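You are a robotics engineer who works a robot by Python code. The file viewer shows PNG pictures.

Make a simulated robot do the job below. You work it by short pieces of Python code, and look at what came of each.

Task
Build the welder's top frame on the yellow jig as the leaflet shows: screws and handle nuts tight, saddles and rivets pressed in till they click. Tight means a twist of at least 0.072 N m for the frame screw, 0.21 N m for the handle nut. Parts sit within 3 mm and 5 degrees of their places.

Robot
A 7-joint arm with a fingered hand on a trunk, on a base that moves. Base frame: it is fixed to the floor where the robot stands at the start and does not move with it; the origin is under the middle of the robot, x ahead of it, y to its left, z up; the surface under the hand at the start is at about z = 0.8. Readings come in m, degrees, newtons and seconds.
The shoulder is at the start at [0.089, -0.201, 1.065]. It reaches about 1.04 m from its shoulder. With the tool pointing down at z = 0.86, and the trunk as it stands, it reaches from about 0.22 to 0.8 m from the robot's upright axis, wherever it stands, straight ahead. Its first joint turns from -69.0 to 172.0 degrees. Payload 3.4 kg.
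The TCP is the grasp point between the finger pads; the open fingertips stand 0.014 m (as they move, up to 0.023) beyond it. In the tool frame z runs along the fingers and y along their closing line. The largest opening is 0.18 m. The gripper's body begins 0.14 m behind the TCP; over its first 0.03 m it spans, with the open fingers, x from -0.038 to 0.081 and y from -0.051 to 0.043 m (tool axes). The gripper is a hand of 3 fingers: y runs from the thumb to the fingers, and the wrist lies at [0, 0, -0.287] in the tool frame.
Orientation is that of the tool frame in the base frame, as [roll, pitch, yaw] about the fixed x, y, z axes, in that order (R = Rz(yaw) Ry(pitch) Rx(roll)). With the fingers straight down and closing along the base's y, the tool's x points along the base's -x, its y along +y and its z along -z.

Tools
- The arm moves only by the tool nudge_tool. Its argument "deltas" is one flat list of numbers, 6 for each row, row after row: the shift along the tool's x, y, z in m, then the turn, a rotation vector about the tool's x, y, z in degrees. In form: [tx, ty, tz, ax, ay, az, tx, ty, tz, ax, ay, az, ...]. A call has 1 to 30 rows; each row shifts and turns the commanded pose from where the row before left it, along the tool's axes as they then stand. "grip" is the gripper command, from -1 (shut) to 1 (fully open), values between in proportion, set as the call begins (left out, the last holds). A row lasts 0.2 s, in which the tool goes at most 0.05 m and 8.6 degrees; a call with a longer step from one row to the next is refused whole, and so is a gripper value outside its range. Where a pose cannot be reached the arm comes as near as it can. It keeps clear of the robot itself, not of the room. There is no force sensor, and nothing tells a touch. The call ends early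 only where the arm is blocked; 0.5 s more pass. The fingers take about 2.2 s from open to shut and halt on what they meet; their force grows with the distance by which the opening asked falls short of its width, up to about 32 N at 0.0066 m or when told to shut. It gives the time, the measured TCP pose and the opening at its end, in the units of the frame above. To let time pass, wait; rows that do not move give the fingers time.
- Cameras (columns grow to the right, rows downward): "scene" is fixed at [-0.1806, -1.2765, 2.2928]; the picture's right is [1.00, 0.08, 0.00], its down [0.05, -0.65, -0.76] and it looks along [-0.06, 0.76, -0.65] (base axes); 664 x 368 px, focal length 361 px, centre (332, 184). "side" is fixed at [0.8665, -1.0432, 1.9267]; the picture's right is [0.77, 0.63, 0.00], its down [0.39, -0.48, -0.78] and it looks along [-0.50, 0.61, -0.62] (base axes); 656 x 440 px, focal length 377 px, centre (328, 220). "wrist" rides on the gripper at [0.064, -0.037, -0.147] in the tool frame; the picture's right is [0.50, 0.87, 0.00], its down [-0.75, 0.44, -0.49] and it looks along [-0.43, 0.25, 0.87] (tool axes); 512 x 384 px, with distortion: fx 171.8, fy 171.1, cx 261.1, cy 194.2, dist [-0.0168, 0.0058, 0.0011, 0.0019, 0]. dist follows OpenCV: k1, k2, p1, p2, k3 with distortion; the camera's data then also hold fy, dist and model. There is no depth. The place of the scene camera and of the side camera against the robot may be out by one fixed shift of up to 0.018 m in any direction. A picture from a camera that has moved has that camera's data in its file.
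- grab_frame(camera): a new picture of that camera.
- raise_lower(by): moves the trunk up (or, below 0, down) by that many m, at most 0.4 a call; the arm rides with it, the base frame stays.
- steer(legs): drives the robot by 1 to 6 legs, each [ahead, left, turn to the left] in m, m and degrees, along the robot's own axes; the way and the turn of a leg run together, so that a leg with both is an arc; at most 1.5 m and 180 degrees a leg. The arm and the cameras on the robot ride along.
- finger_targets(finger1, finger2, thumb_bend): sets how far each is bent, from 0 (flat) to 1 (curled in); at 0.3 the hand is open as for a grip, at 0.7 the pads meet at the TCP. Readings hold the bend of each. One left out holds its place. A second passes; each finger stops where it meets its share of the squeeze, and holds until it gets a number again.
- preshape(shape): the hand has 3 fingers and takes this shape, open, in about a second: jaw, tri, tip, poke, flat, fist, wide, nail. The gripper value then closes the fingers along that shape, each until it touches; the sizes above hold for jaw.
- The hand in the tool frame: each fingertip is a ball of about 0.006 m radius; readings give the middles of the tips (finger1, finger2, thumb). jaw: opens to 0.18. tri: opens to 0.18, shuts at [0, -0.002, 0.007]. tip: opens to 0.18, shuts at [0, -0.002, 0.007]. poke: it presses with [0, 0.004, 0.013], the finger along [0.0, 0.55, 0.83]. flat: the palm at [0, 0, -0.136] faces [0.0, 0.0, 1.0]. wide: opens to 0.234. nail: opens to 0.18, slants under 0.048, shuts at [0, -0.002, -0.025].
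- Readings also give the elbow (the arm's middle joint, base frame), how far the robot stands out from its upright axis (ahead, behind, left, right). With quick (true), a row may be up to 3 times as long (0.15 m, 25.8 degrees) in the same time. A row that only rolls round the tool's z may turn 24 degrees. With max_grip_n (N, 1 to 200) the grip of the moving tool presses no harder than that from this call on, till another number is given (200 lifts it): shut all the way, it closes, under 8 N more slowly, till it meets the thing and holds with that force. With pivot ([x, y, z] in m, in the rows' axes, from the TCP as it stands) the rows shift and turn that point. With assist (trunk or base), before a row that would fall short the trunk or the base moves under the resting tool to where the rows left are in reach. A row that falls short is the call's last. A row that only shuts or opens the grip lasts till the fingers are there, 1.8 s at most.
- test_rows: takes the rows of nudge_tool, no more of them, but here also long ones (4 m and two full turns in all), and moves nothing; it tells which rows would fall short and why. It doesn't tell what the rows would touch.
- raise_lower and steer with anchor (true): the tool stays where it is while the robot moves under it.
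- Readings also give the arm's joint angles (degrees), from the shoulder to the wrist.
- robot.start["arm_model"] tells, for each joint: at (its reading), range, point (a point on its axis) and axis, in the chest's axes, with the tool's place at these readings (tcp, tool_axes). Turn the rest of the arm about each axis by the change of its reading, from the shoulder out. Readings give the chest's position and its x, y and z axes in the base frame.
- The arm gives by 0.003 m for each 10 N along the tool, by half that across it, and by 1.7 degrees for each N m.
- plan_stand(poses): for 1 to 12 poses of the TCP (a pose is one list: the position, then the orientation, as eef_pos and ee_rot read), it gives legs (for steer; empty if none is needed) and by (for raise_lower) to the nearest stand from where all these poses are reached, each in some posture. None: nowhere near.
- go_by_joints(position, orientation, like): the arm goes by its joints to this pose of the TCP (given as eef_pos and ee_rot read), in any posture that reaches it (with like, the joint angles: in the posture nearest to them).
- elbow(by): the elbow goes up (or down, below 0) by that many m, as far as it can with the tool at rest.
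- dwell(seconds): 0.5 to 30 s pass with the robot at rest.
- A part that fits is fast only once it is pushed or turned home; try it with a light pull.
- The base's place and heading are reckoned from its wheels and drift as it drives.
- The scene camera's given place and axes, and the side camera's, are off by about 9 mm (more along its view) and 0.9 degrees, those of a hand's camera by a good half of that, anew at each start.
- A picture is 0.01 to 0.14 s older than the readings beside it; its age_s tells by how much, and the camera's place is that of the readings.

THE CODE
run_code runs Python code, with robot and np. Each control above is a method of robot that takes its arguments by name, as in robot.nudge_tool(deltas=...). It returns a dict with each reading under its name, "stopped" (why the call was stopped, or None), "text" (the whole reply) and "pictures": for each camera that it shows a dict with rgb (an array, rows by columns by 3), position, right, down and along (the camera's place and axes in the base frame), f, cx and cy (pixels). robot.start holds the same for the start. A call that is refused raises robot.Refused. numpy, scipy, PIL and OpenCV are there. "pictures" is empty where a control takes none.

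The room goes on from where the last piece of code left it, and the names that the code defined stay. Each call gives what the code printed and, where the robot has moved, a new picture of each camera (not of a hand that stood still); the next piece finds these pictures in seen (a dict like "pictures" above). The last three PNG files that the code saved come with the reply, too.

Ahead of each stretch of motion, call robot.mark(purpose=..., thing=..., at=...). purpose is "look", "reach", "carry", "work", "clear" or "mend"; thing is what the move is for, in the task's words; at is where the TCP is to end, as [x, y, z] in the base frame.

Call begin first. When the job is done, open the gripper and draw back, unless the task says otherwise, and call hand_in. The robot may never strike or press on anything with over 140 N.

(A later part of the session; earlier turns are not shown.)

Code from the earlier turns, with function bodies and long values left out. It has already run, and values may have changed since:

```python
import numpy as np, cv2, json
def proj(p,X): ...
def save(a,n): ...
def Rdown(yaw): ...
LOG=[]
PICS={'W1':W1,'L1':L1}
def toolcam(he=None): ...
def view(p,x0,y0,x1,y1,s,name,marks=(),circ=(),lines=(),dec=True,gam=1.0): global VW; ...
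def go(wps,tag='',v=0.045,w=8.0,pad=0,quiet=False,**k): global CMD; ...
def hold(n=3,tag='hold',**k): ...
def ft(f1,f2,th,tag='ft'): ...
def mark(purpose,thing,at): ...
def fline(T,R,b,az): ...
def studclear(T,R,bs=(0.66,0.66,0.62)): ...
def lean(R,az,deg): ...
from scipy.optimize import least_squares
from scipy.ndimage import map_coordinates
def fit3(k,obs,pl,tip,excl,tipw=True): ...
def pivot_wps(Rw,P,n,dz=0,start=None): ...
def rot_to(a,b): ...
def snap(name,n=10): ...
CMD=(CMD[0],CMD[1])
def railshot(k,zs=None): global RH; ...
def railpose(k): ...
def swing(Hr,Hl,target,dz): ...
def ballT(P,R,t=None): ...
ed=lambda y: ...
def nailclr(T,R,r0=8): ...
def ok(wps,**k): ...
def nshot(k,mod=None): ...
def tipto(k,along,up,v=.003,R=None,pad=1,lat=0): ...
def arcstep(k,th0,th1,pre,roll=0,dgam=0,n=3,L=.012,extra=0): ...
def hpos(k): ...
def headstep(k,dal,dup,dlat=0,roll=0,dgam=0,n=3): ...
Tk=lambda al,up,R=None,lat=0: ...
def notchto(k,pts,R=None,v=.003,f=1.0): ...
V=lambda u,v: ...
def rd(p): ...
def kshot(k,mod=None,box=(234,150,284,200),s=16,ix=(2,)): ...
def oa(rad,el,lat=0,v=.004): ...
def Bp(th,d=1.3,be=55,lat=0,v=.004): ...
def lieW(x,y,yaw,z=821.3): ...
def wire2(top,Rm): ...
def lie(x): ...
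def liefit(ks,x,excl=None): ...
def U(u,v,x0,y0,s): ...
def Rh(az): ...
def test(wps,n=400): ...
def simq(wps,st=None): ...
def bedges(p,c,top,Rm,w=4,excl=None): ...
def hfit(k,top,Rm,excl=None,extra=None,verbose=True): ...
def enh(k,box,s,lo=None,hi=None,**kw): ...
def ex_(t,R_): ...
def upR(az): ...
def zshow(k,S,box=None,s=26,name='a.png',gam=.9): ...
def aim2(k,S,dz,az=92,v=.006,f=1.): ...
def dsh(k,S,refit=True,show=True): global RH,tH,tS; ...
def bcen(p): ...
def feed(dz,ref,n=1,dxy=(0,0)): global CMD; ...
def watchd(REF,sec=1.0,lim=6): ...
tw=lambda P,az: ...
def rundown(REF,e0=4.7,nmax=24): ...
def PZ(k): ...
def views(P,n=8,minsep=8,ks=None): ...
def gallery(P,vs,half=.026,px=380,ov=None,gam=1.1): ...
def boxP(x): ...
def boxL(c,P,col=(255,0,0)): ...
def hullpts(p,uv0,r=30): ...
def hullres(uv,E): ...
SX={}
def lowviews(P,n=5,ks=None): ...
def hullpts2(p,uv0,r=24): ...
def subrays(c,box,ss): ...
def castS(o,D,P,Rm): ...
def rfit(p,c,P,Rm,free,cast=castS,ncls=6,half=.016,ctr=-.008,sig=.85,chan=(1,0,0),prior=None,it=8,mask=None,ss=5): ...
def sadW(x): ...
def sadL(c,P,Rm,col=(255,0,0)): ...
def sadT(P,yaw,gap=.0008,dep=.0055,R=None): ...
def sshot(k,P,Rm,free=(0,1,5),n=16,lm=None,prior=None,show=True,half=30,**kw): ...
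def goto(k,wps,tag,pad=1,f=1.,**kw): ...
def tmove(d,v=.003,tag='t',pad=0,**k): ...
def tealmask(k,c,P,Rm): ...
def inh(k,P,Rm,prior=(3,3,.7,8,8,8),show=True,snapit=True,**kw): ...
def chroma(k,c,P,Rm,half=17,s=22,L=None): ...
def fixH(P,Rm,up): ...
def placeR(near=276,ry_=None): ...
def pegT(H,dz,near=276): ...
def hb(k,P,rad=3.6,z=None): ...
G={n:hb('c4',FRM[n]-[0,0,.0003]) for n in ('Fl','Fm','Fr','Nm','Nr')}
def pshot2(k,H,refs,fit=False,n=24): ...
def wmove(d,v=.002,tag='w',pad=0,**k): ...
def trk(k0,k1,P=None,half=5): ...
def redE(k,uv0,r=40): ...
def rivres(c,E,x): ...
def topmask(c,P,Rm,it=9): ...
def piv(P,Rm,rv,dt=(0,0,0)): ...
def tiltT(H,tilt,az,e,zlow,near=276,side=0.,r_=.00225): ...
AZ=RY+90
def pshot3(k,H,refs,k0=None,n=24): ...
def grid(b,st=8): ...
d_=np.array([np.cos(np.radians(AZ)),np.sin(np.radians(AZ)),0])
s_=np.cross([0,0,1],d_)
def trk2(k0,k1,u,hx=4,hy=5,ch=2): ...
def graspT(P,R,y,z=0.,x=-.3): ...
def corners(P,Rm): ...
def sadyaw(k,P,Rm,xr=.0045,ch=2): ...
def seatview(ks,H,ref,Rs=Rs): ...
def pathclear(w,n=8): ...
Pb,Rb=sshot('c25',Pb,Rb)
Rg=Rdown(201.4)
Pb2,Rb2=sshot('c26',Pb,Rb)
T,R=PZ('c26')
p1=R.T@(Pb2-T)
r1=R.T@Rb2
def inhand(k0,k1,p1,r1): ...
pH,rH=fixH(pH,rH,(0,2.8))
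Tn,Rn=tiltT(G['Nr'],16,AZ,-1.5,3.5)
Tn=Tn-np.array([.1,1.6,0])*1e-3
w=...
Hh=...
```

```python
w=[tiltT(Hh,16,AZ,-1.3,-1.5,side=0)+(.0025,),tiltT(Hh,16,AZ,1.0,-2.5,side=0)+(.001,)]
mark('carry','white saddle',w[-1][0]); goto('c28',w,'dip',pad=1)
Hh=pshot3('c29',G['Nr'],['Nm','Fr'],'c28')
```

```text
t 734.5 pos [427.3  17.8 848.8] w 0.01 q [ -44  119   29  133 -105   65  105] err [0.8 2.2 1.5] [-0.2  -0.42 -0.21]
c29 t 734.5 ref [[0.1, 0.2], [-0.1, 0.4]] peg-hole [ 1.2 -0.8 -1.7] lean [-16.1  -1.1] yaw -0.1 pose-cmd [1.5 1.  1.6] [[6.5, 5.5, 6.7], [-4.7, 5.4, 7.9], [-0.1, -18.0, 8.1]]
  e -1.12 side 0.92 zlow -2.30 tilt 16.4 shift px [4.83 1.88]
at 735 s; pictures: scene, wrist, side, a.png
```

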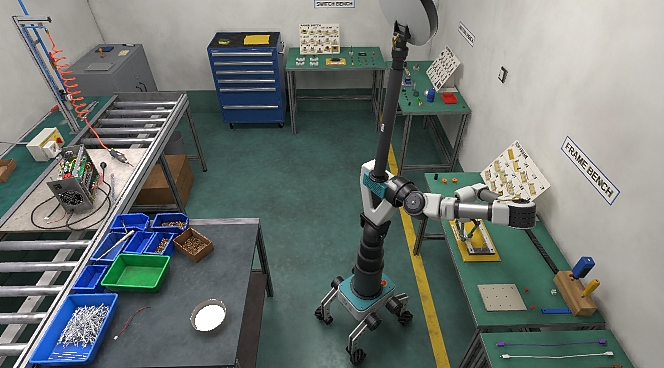

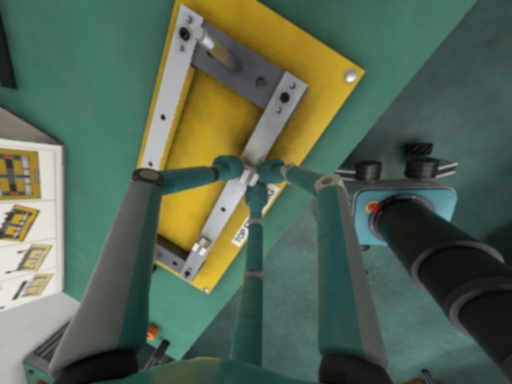

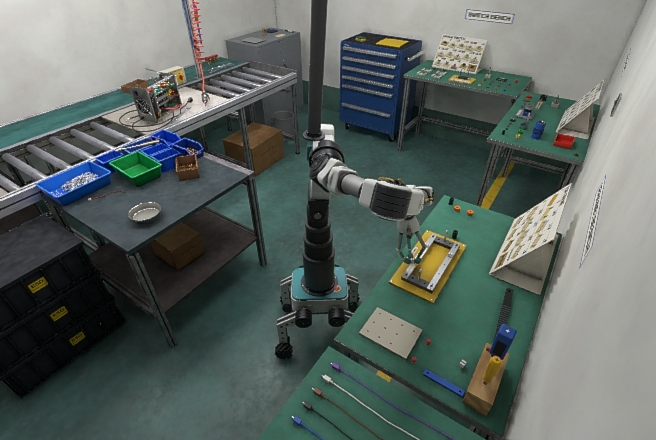

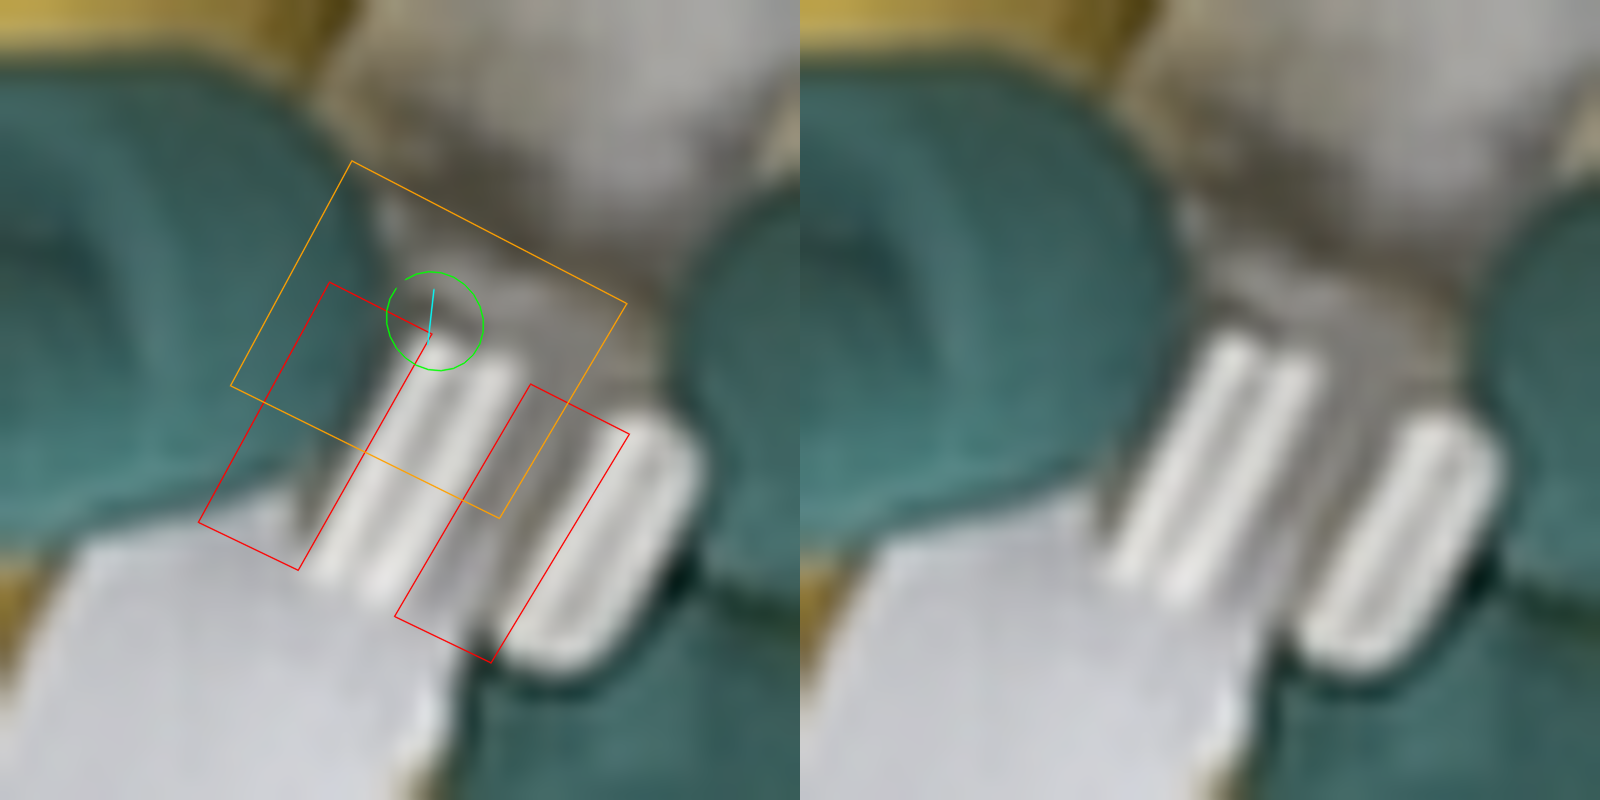

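```python
c=toolcam(); u=proj(c,pH); box=(int(u[0])-20,int(u[1])-22,int(u[0])+26,int(u[1])+24)
ims=[]
for rv,dt in [((13,0,-2),(0,0,-.7)),((8,0,-2),(0,2,-1.5)),((3,0,-2),(0,4,-1.5))]:
    P1,R1=piv(pH,rH,rv,dt); print(np.round(P1*1e3,1),np.round(np.degrees(R1[:2,2]),1))
    fl=[(proj(c,P1+np.array([[-7,-5.5,-14],[7,-5.5,-14],[7,5.5,-14],[-7,5.5,-14],[-7,-5.5,-14]])*1e-3@R1.T),(0,255,0))]
    ims.append(view(PICS['c29'],*box,14,None,gam=.8,lines=sadL(c,P1,R1)+fl))
def stretch(k,box,s,lo=40,hi=200):
    a=view(PICS[k],*box,s,None).astype(float); return np.clip((a-lo)*255/(hi-lo),0,255).astype(np.uint8)
save(np.vstack([np.hstack(ims),np.hstack([stretch('c28',box,14),stretch('c29',box,14),stretch('c21',box,14)])]),'a.png')
for tag,r in LOG[-3:]: print(tag,r['time'],r['eef_pos'],r['ee_rot'],r['gripper_width'],r['bend'])
```

```text
[ 0.4 -4.3 -0.5] [ 0.3 15.6]
[ 0.4 -4.3 -1.8] [ 0.2 10.7]
[ 0.4 -4.4 -2.1] [0.1 5.8]
hold 729.0 [0.6553, -0.2103, 0.8254] [179.6, -0.2, -158.6] 0.0113 [0.7, 0.7, 0.64]
toNr 733.1 [0.4276, 0.0112, 0.8568] [-166.9, 0.1, -84.7] 0.0112 [0.7, 0.7, 0.64]
dip 734.5 [0.4274, 0.0116, 0.8486] [-166.4, -0.4, -84.6] 0.01 [0.69, 0.69, 0.65]
at 735 s; pictures: a.png
```

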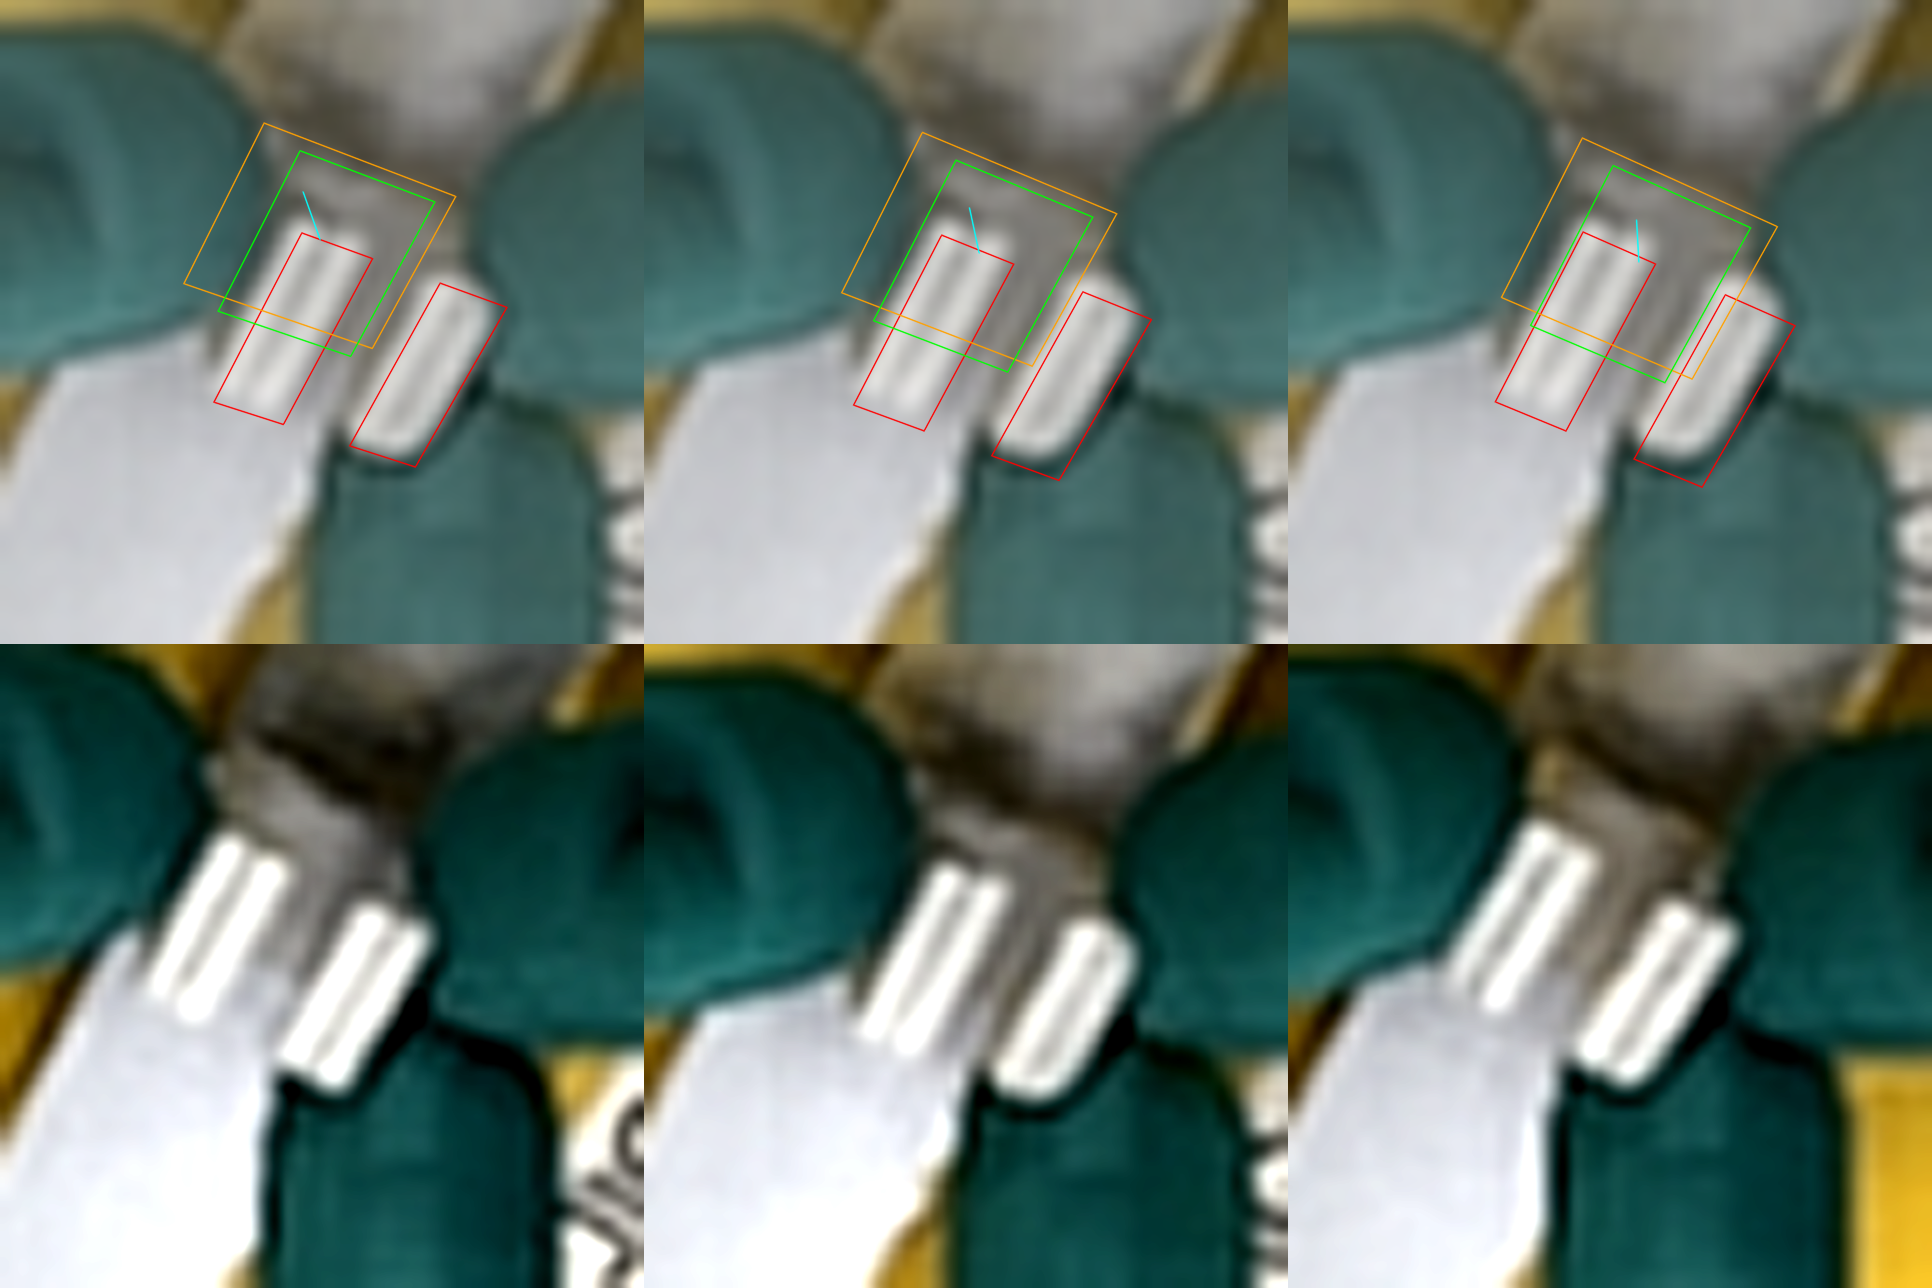

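```python
pH0,rH0=pH.copy(),rH.copy()
pH,rH=piv(pH0,rH0,(13,0,-2),(.7,0,-.2))
T,R=PZ('c29'); tip=T+R@(pH-rH[:,2]*.0244)-Hh; print('now e,side,z',np.round([tip@d_*1e3,tip@s_*1e3,tip[2]*1e3],2),np.degrees(np.arccos((R@rH)[2,2])))
dR=CMD[1]@R.T; off=np.array([.7,1.3,1.4])*1e-3
w=[tiltT(Hh,24,AZ,0.,-2.0,side=.2),tiltT(Hh,19,AZ,.9,-2.2,side=-.1)]
mark('carry','white saddle',w[-1][0]); go([(a-off,dR@b) for a,b in w],'slide',v=.0012,w=3,pad=1)
Hh=pshot3('c30',G['Nr'],['Nm','Fr'],'c29')
```

```text
now e,side,z [-1.08  1.62 -1.46] 29.398123566083886
t 736.1 pos [430.9  19.  851.5] w 0.0096 q [-43 114  28 125 -92  64  90] err [1.8 1.7 1.3] [-0.02 -0.41 -0.04]
c30 t 736.1 ref [[-0.1, 0.4], [-0.2, 0.7]] peg-hole [-0.3  0.1 -1.3] lean [-18.5  -2. ] yaw 0.2 pose-cmd [1.1 1.4 1.6] [[6.5, 5.5, 6.7], [-6.9, 4.9, 6.8], [0.0, -19.3, 8.1]]
  e 0.25 side -0.07 zlow -2.05 tilt 19.0 shift px [-1.12 -0.55]
at 736 s; pictures: scene, wrist, side, a.png
```

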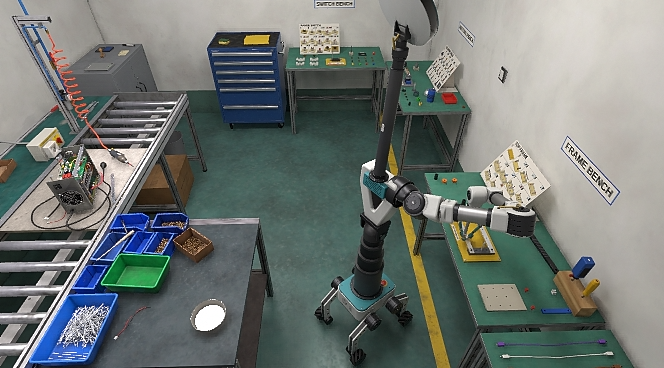

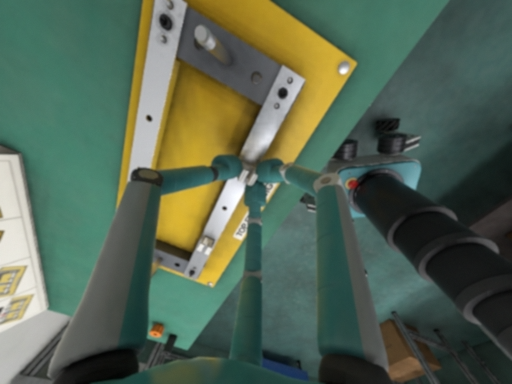

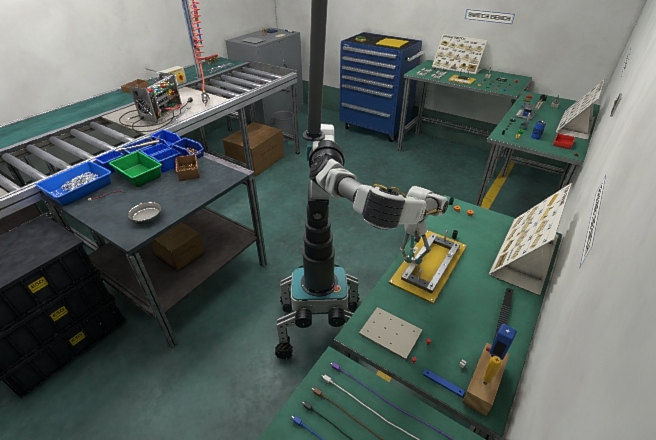

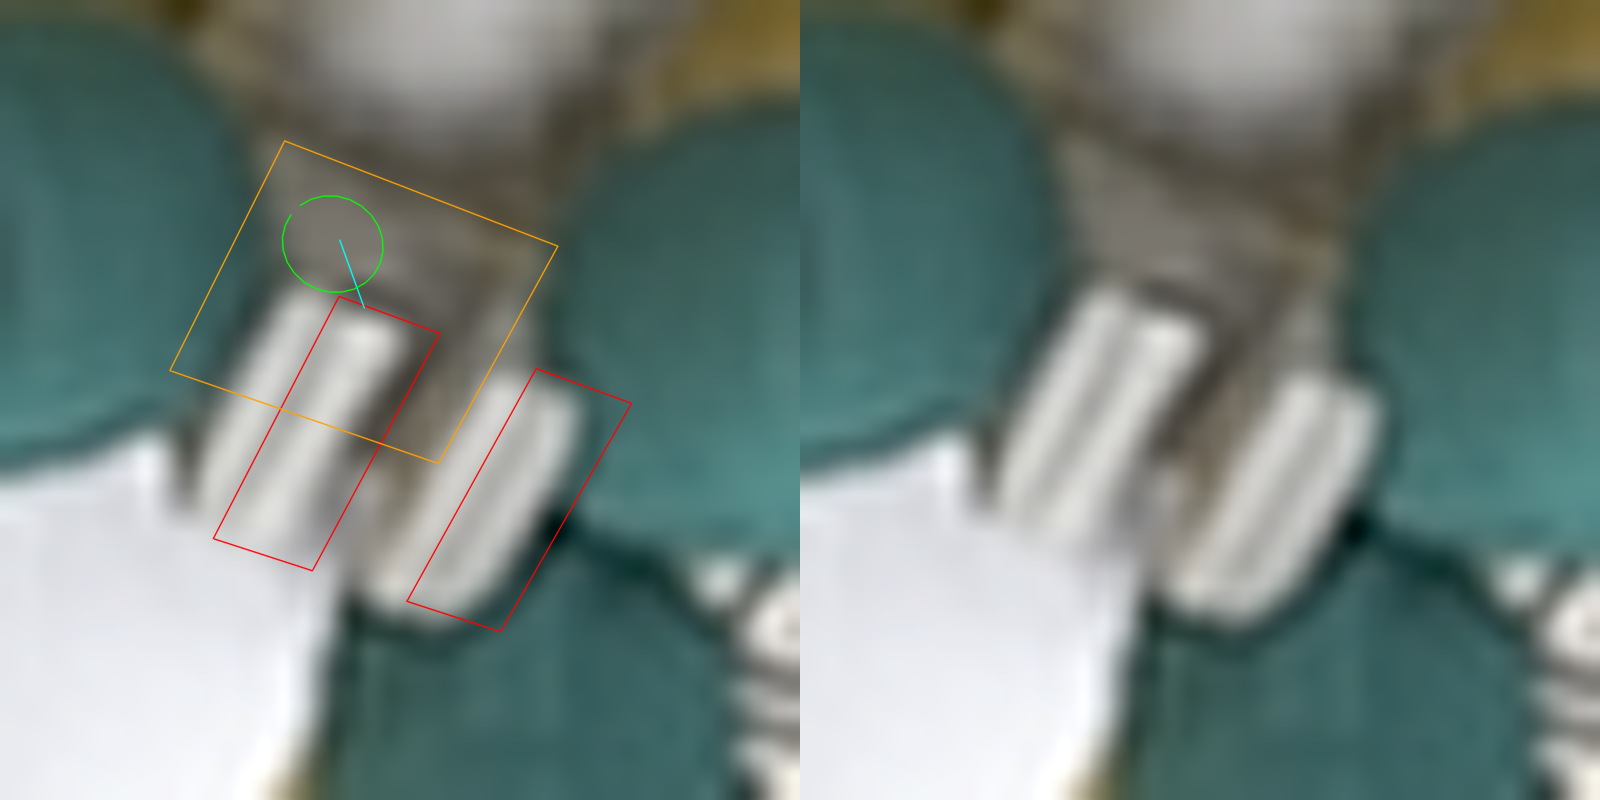

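```python
pH,rH=piv(pH,rH,(-4.6,0,1),(-.5,0,0)); T,R=PZ('c30'); print(sadyaw('c30',T+R@pH,R@rH),np.round(pH*1e3,1),np.degrees(np.arccos((R@rH)[2,2])))
dR=CMD[1]@R.T; off=np.array([.6,1.4,1.4])*1e-3
w=[tiltT(Hh,7,AZ,.1,-3.0,side=-.1),tiltT(Hh,0,AZ,0,-4.5,side=-.1)]
mark('work','white saddle',w[-1][0]); go([(a-off,dR@b) for a,b in w],'up',v=.002,w=4,pad=1)
Hh=pshot3('c31',G['Nr'],['Nm','Fr'],'c30'); T,R=PZ('c31'); print(sadyaw('c31',T+R@pH,R@rH))
```

```text
[np.float64(1.0), np.float64(3.5)] [ 0.5 -6.2 -0.5] 14.393781102384393
t 737.4 pos [435.7  19.5 849.9] w 0.0096 q [-48 114  29 112 -73  66  70] err [-0.2  2.1  0.5] [-0.4  -0.53  0.05]
c31 t 737.4 ref [[-0.2, 0.6], [-0.1, 1.0]] peg-hole [-0.1 -0.1 -4.1] lean [-0.1  0.2] yaw 0.1 pose-cmd [0.4 1.4 1.8] [[6.5, 5.5, 6.7], [-6.9, 4.9, 6.8], [0.0, -19.3, 8.1]]
  e 0.07 side 0.13 zlow -4.11 tilt 0.2 shift px [-0.19  0.04]
[np.float64(0.0), np.float64(1.0)]
at 737 s; pictures: scene, wrist, side, a.png
```

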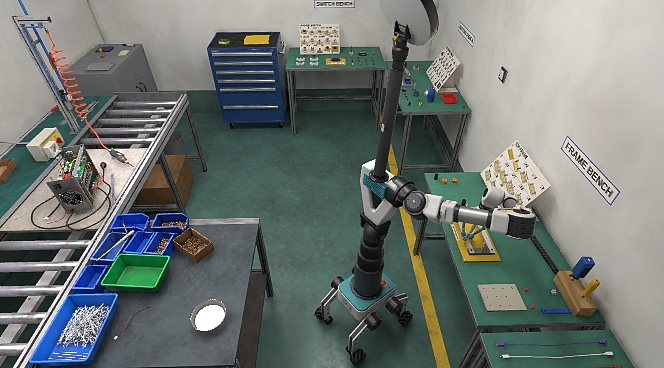

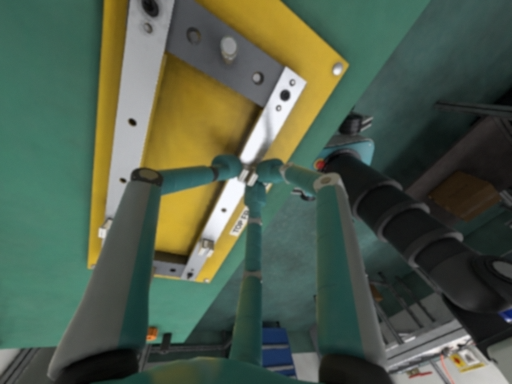

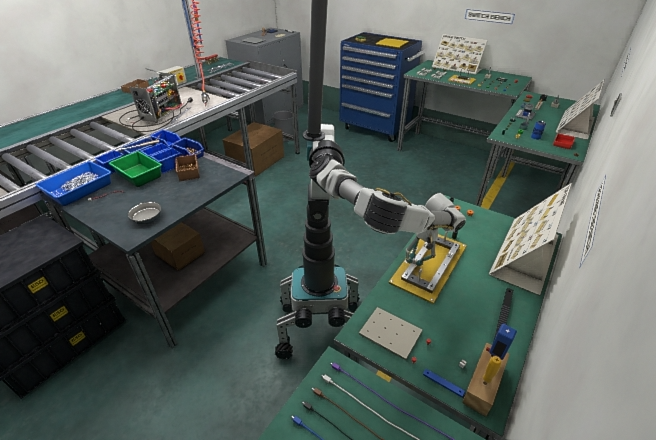

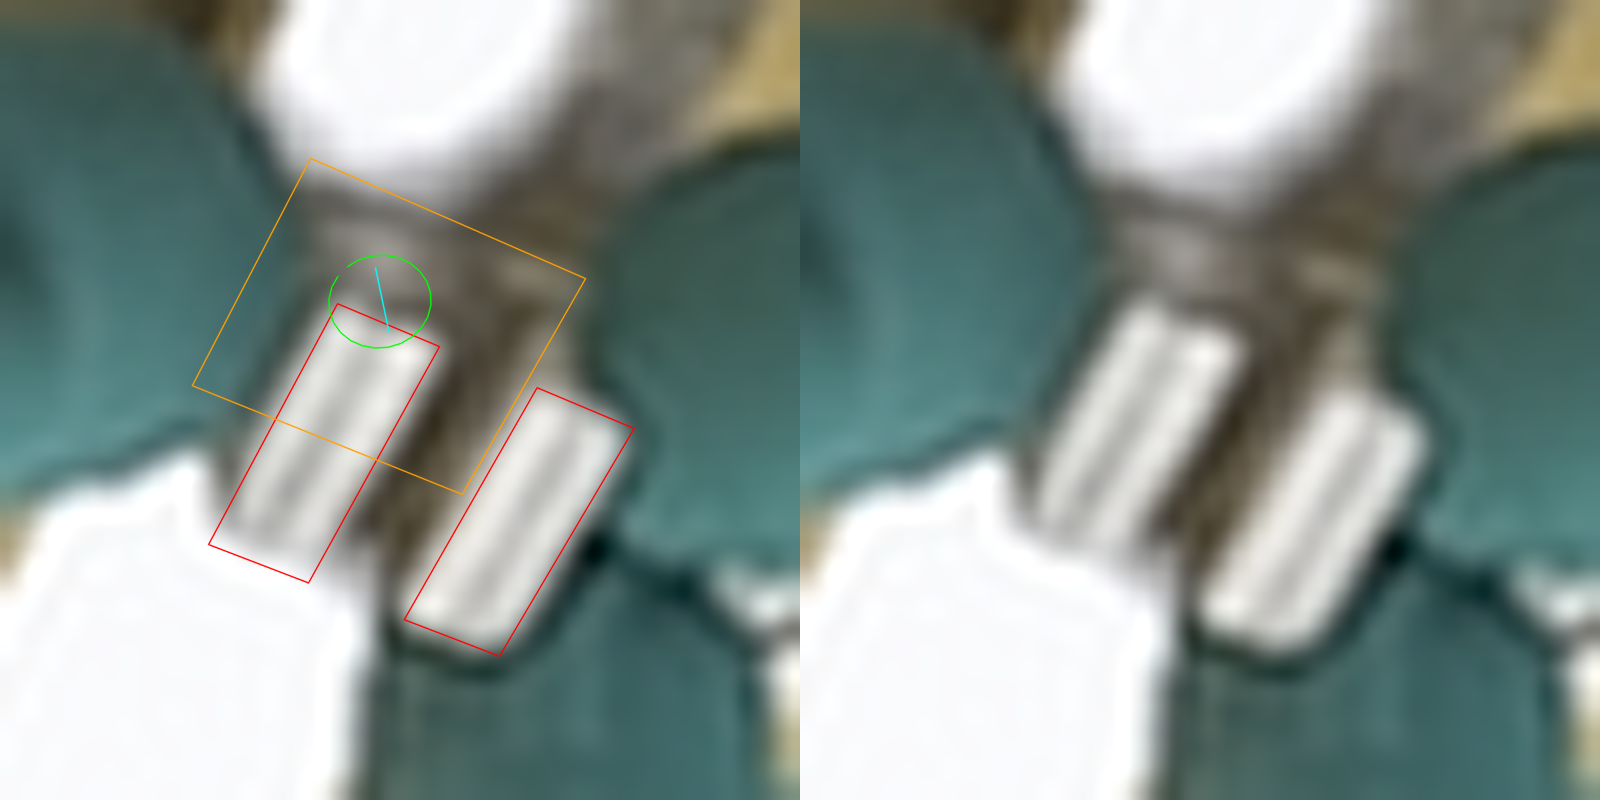

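```python
mark('work','white saddle',CMD[0]-[0,0,.0105]); wmove([0,0,-10.5],v=.0015,pad=1)
Hh=pshot3('c32',G['Nr'],['Nm','Fr'],'c31'); seatview(['c31','c32'],G['Nr'],'Nm')
```

```text
t 739.1 pos [436.7  19.4 845.8] w 0.0088 q [-48 114  29 112 -74  65  69] err [0.8 2.  6.9] [-0.09 -0.71 -0.15]
c32 t 739.1 ref [[-0.7, 0.5], [-0.3, 1.0]] peg-hole [ 1.7  0.2 -8.9] lean [-0.4 -0. ] yaw -0.1 pose-cmd [1.6 1.6 7.4] [[6.2, 4.8, 7.9], [-6.5, 6.3, 7.6], [-0.1, -17.7, 6.6]]
  e -1.70 side -0.03 zlow -8.94 tilt 0.4 shift px [1.1  1.94]
c31 yaw [np.float64(1.0), np.float64(0.0)]
c32 yaw [np.float64(-1.5), np.float64(0.5)]
c31 c32 seen [1.43 1.56] if fast [1.59 2.67]
c31 c32 seen [1.6  1.53] if fast [1.77 2.69]
at 739 s; pictures: scene, wrist, side, a.png
```

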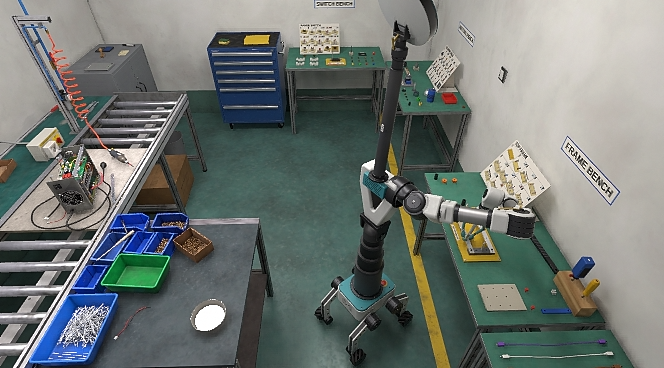

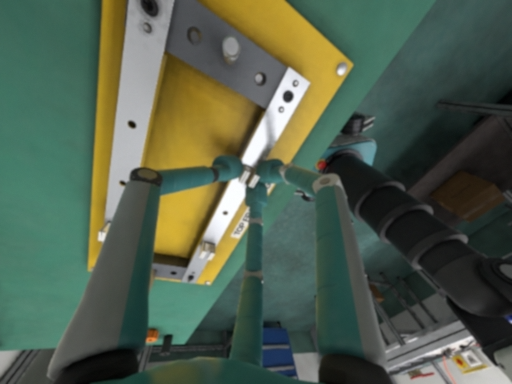

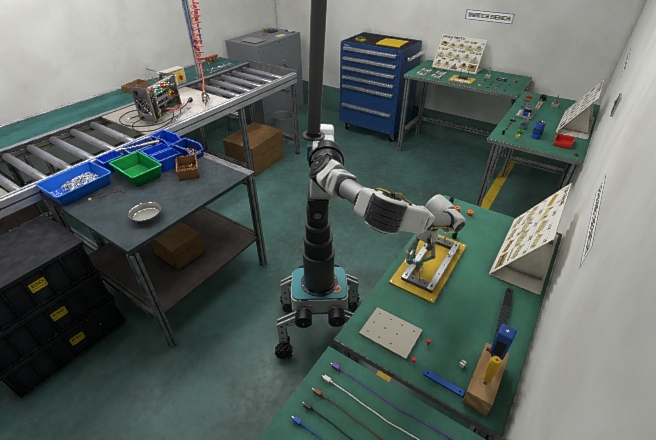

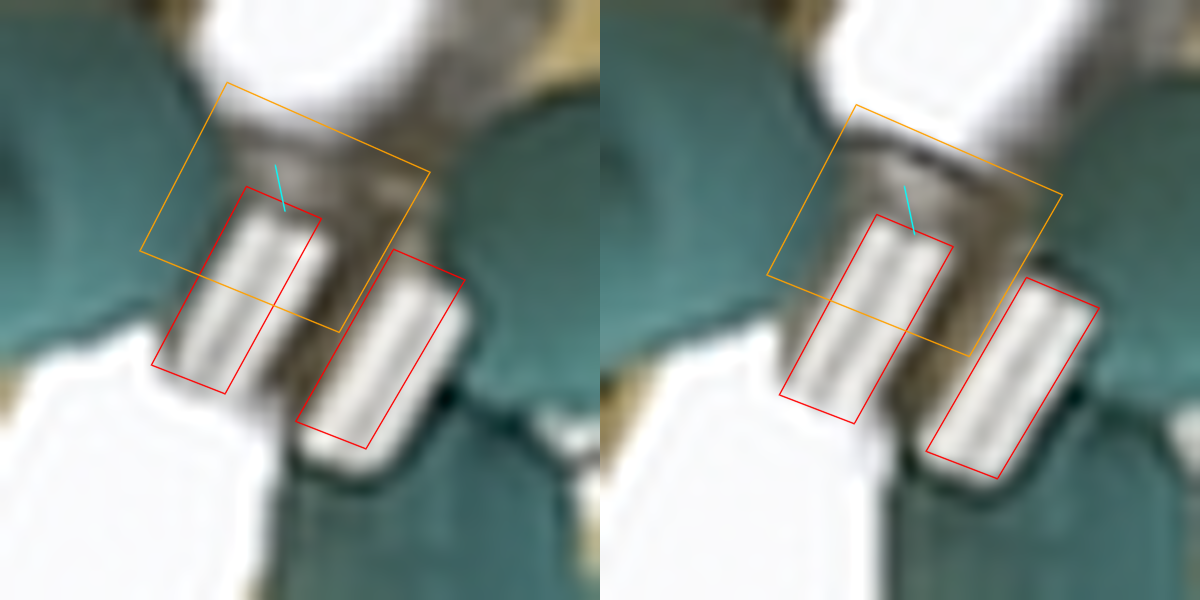

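```python
mark('work','white saddle',CMD[0]+[0,0,.0108]); wmove([0,0,10.8],v=.003,pad=1)
Hh=pshot3('c33',G['Nr'],['Nm','Fr'],'c32'); seatview(['c32','c33'],G['Nr'],'Nm')
```

```text
t 740.5 pos [436.5  19.8 850.2] w 0.01 q [-49 113  31 112 -74  66  70] err [0.6 2.4 0.5] [-0.22 -0.31 -0.05]
c33 t 740.5 ref [[-0.3, 0.8], [-0.1, 1.1]] peg-hole [-0.2 -0.3 -5.5] lean [0.1 0.1] yaw -0.1 pose-cmd [0.3 1.5 0.2] [[7.2, 4.2, 8.7], [-6.2, 4.5, 8.1], [0.4, -19.9, 8.2]]
  e 0.19 side 0.27 zlow -5.46 tilt 0.1 shift px [-2.44 -0.75]
c32 yaw [np.float64(-1.5), np.float64(0.5)]
c33 yaw [np.float64(-1.5), np.float64(1.5)]
c32 c33 seen [-1.53 -2.11] if fast [-1.5  -2.14]
c32 c33 seen [-2.07 -1.92] if fast [-1.62 -2.19]
at 740 s; pictures: scene, wrist, side, a.png
```

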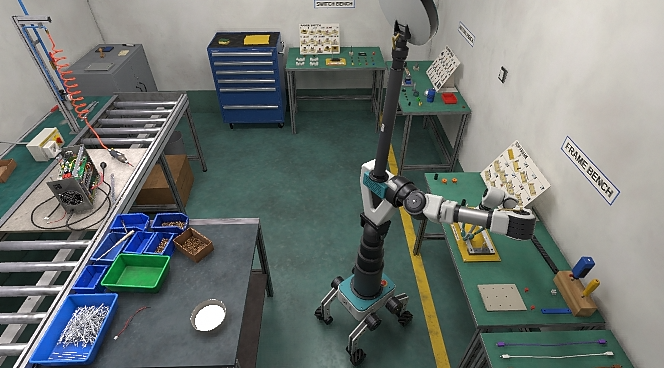

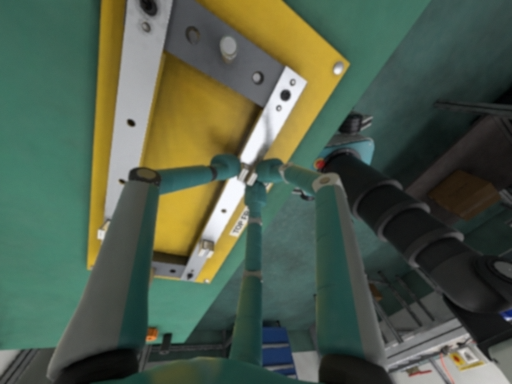

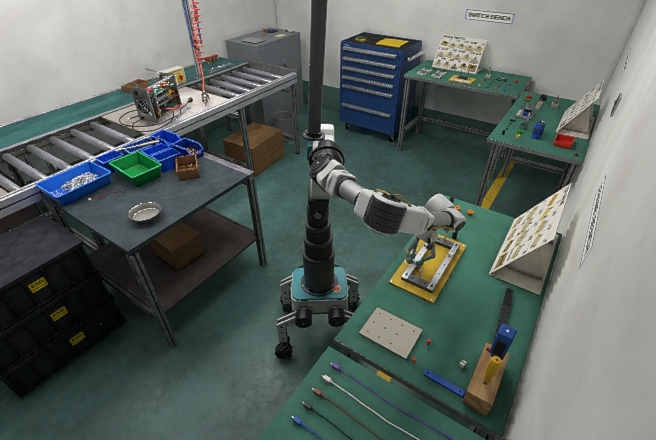

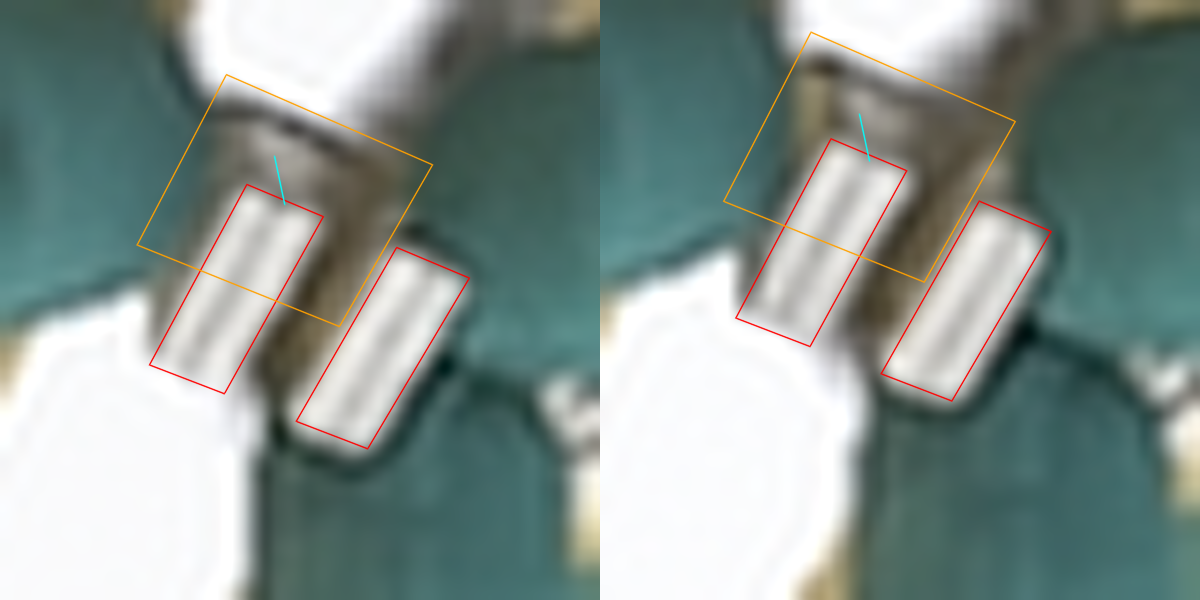

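```python
Pc,Rc=sadW(SX['c']); Rg=lean(Rdown(175.5),175.5,25)
def graspL(P,R,y,back=0.,dep=7.5,x=-.3): return P-[0,0,dep*1e-3]-R@(np.array([x,y,7.3+back])*1e-3),R
def blockclear(T,R,bs=(.7,.7,.58)):
    a=np.array([.810,-.181,0]); e=np.array([.831-.810,-.366+.181,0]); e/=np.linalg.norm(e); n=np.array([-e[1],e[0],0]); n*=np.sign(n[0]); out=[]
    for b,az in zip(bs,(30,150,270)):
        Q=fline(T,R,b,az); dx=np.maximum(-(Q-a)@n,0); dz=np.maximum(Q[:,2]-.871,0); d1=np.hypot(dx,dz)
        lo=np.array([.822,-.262,.90]); hi=np.array([.90,-.202,1.03]); d2=np.linalg.norm(np.maximum(np.maximum(lo-Q,Q-hi),0),axis=1)
        rad=np.r_[np.linspace(6,9,25),np.linspace(9,11,25),np.full(25,12)]*1e-3
        out.append((round(float((d1-rad).min()*1e3),1),round(float((d2-rad).min()*1e3),1)))
    return out
Tg,_=graspL(Pc,Rg,-13,0); Tp,_=graspL(Pc,Rg,-13.4,28); print(Tg,blockclear(Tg,Rg),blockclear(Tp,Rg))
T0=CMD[0]+CMD[1]@[0,.003,0]+[0,0,.002]
w=[(T0,CMD[1],.004),(T0+[0,0,.028],CMD[1],.02),(np.array([.50,.02,.90]),Rdown(262)),(np.array([.585,-.03,.90]),lean(Rdown(238),180,6)),(Tp+[-.035,.02,.022],lean(Rdown(182),175.5,24)),(Tp-[.0005,.001,.003],Rg,.02)]
print(ok(w),pathclear(w),[blockclear(*x[:2]) for x in w[-2:]]); simq(w+[(Tg,Rg)])
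```

```text
[ 0.77975948 -0.24985945  0.82439207] [(32.9, 86.3), (14.4, 17.0), (35.1, 77.4)] [(44.4, 75.0), (28.9, 28.8), (46.6, 72.5)]
True 47.8 [[(77.5, 92.2), (65.5, 65.1), (75.8, 85.3)], [(45.0, 77.5), (28.9, 29.3), (47.2, 74.8)]]
[433  17 852] [-49 113  31 112 -73  67  68] e 0.0000 elbow [ 0.46 -0.3   1.28] min z 1.28 wrist [0.49 0.02 1.13]
[433  17 880] [-46 112  32 112 -72  70  69] e 0.0000 elbow [ 0.45 -0.31  1.29] min z 1.29 wrist [0.49 0.02 1.16]
[500  20 900] [-40 113  31 111 -80  70  83] e 0.0000 elbow [ 0.45 -0.31  1.3 ] min z 1.29 wrist [0.5  0.02 1.19]
[585 -30 900] [-35 106  28 104 -86  73  97] e 0.0000 elbow [ 0.43 -0.35  1.28] min z 1.28 wrist [ 0.55 -0.03  1.19]
[ 733 -229  872] [ -28   72   41   94 -120   80  121] e 0.0000 elbow [ 0.34 -0.44  1.1 ] min z 1.10 wrist [ 0.62 -0.22  1.13]
[ 767 -250  847] [ -24   73   34   85 -119   73  124] e 0.0000 elbow [ 0.35 -0.44  1.1 ] min z 1.10 wrist [ 0.65 -0.24  1.11]
[ 780 -250  824] [ -20   74   27   81 -118   69  124] e 0.0000 elbow [ 0.36 -0.43  1.11] min z 1.11 wrist [ 0.66 -0.24  1.08]
at 740 s; pictures: scene, wrist, side
```

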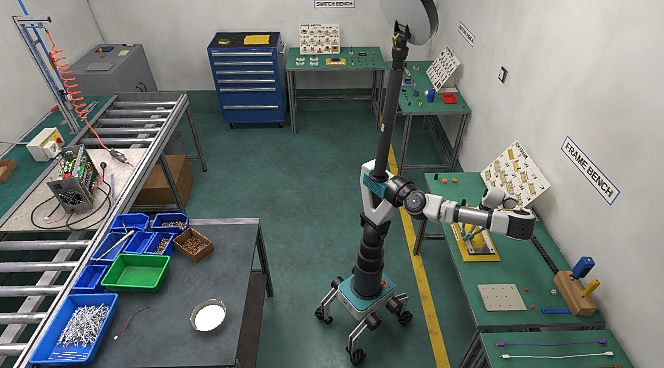

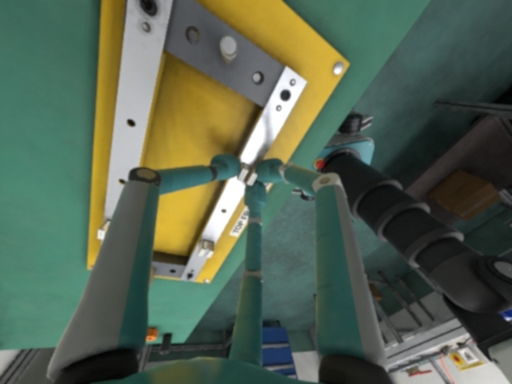

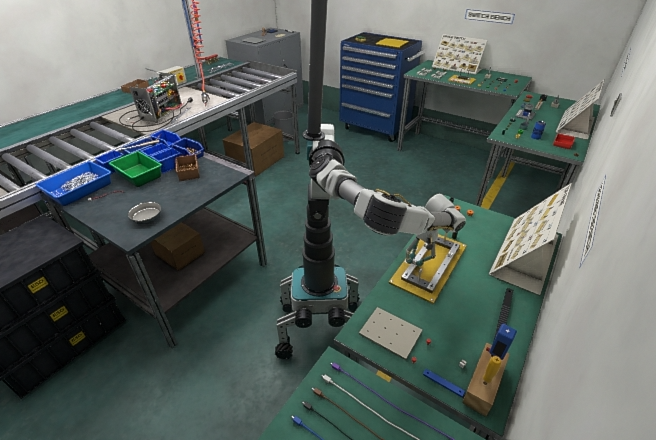

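```python
def bodyclear(T,R):
    Q=np.array([[x,y,z] for x in(-.038,.081) for y in(-.062,.043) for z in(-.14,-.17,-.2)])@R.T+T
    lo=np.array([.822,-.262,.90]); hi=np.array([.90,-.202,1.03]); Q=np.vstack([Q]+[(Q[i]+Q[j])/2 for i in range(len(Q)) for j in range(i)])
    return round(float(np.linalg.norm(np.maximum(np.maximum(lo-Q,Q-hi),0),axis=1).min()*1e3),1)
for L in (22,25):
    Rg=lean(Rdown(355.5),175.5,L); Tg,_=graspL(Pc,Rg,-13,0); Tp,_=graspL(Pc,Rg,-13.4,28); print(L,np.round(Tg*1e3),blockclear(Tg,Rg),bodyclear(Tg,Rg))
w=[(T0,CMD[1],.004),(T0+[0,0,.028],CMD[1],.02),(np.array([.50,.02,.90]),Rdown(290)),(np.array([.585,-.03,.90]),lean(Rdown(312),180,6)),(Tp+[-.035,.02,.022],lean(Rdown(350),175.5,24)),(Tp-[.0005,.001,.003],Rg,.02)]
print(ok(w),pathclear(w),[(blockclear(*x[:2]),bodyclear(*x[:2])) for x in w[-2:]])
sv=pH,rH; pH=Rg.T@(Pc-graspL(Pc,Rg,-9.5,0)[0]); rH=Rg.T@Rc
pl=[tiltT(G['Fr'],14,AZ,0,3),tiltT(G['Fr'],0,AZ,0,-8)]; pH,rH=sv
simq(w+[(Tg,Rg),(Tp,Rg),(pl[0][0]+[0,0,.03],pl[0][1])]+pl); print([studclear(*x) for x in pl])
```

```text
22 [ 779. -276.  825.] [(22.6, 38.5), (38.5, 89.1), (26.9, 53.4)] 15.9
25 [ 778. -276.  825.] [(25.4, 40.8), (38.4, 90.1), (26.9, 56.8)] 24.7
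True 49.3 [([(73.2, 73.5), (82.9, 93.8), (68.4, 81.4)], 64.5), ([(38.3, 47.5), (50.7, 80.4), (39.2, 60.1)], 37.0)]
[433  17 852] [-49 113  31 112 -73  67  68] e 0.0000 elbow [ 0.46 -0.3   1.28] min z 1.28 wrist [0.49 0.02 1.13]
[433  17 880] [-46 112  32 112 -72  70  69] e 0.0000 elbow [ 0.45 -0.31  1.29] min z 1.29 wrist [0.49 0.02 1.16]
[500  20 900] [-42 112  33 111 -80  71  55] e 0.0000 elbow [ 0.45 -0.32  1.3 ] min z 1.29 wrist [0.5  0.02 1.19]
[585 -30 900] [-38 105  31 104 -87  74  23] e 0.0000 elbow [ 0.43 -0.35  1.27] min z 1.27 wrist [ 0.55 -0.03  1.19]
[ 731 -255  872] [ -35   71   48   93 -118   79  -50] e 0.0000 elbow [ 0.32 -0.45  1.11] min z 1.11 wrist [ 0.61 -0.25  1.13]
[ 766 -276  847] [ -34   73   42   84 -116   71  -59] e 0.0000 elbow [ 0.34 -0.45  1.12] min z 1.11 wrist [ 0.64 -0.27  1.11]
[ 778 -276  825] [ -32   76   35   80 -114   65  -58] e 0.0000 elbow [ 0.35 -0.44  1.12] min z 1.12 wrist [ 0.66 -0.27  1.08]
[ 766 -275  850] [ -33   73   42   84 -116   71  -59] e 0.0000 elbow [ 0.34 -0.45  1.12] min z 1.12 wrist [ 0.65 -0.27  1.11]
[532  31 884] [-59 134  45 104 -92  87  91] e 0.0000 elbow [ 0.48 -0.17  1.31] min z 1.12 wrist [0.46 0.15 1.14]
[532  31 854] [-63 135  44 103 -94  84  92] e 0.0000 elbow [ 0.49 -0.16  1.3 ] min z 1.30 wrist [0.46 0.15 1.11]
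[537  31 846] [-64 135  42  91 -81  83  74] e 0.0000 elbow [ 0.49 -0.15  1.29] min z 1.29 wrist [0.53 0.15 1.11]
[[[np.float64(63.1), np.float64(94.1), np.float64(98.0)], [np.float64(190.8), np.float64(116.7), np.float64(172.1)]], [[np.float64(66.4), np.float64(94.9), np.float64(100.9)], [np.float64(192.3), np.float64(118.1), np.float64(178.5)]]]
at 740 s; pictures: scene, wrist, side
```

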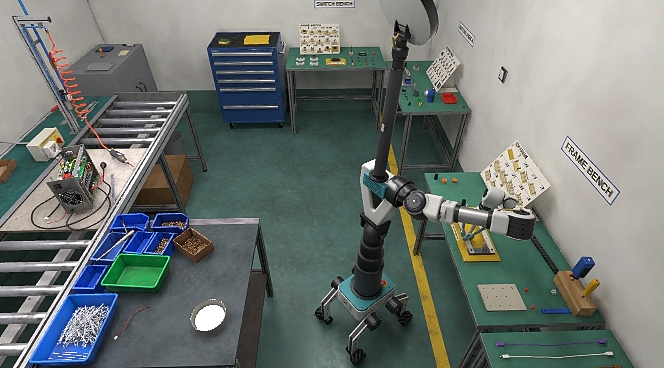

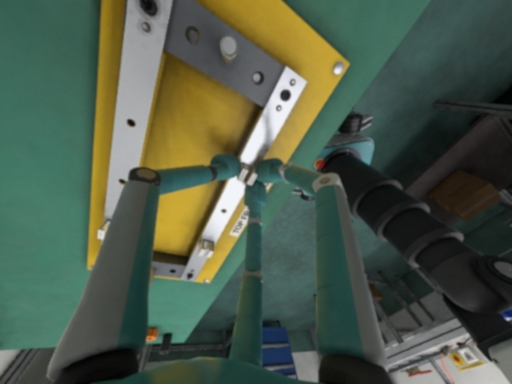

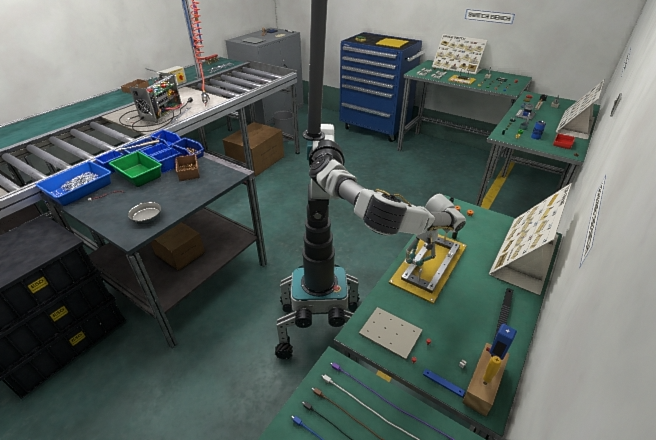

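```python
Rg=lean(Rdown(355.5),175.5,24); Tp,_=graspL(Pc,Rg,-13.4,28)
w=[(T0,CMD[1],.004),(T0+[0,0,.028],CMD[1],.02),(np.array([.50,.02,.90]),Rdown(290)),(np.array([.585,-.03,.90]),lean(Rdown(312),180,6)),(Tp+[-.035,.02,.022],lean(Rdown(350),175.5,23)),(Tp-[.0005,.001,.002],Rg,.02)]
mark('clear','white saddle',T0+[0,0,.028]); ft(.70,.70,.59)
mark('reach','white saddle',w[-1][0]); go(w,'toc',pad=1)
Pc,Rc=sshot('c34',Pc,Rc)
```

```text
t 741.5 None w 0.0182 bend [0.7, 0.7, 0.6] tips [[5.1, 3.0, 8.7], [-6.0, 3.9, 6.4], [-0.2, -30.0, 8.5]] err [0.6 2.7 0.2]
t 746.0 pos [ 766.3 -275.6  851.8] w 0.02 q [ -30   71   43   86 -119   76  -60] err [-0.2  0.7  3.6] [-0.19 -0.34 -0.26]
c34 top [ 781.6 -263.9  825.4] yaw 177.4 x [0.5 0.8 0.  0.  0.  1.9] rms 11.6 in tool [  2.3 -13.5  29.7] pose-cmd [-0.4  0.2  3.3] [[4.5, 3.6, 6.9], [-6.0, 3.9, 6.4], [0.2, -30.3, 8.1]]
at 746 s; pictures: scene, wrist, side, a.png
```

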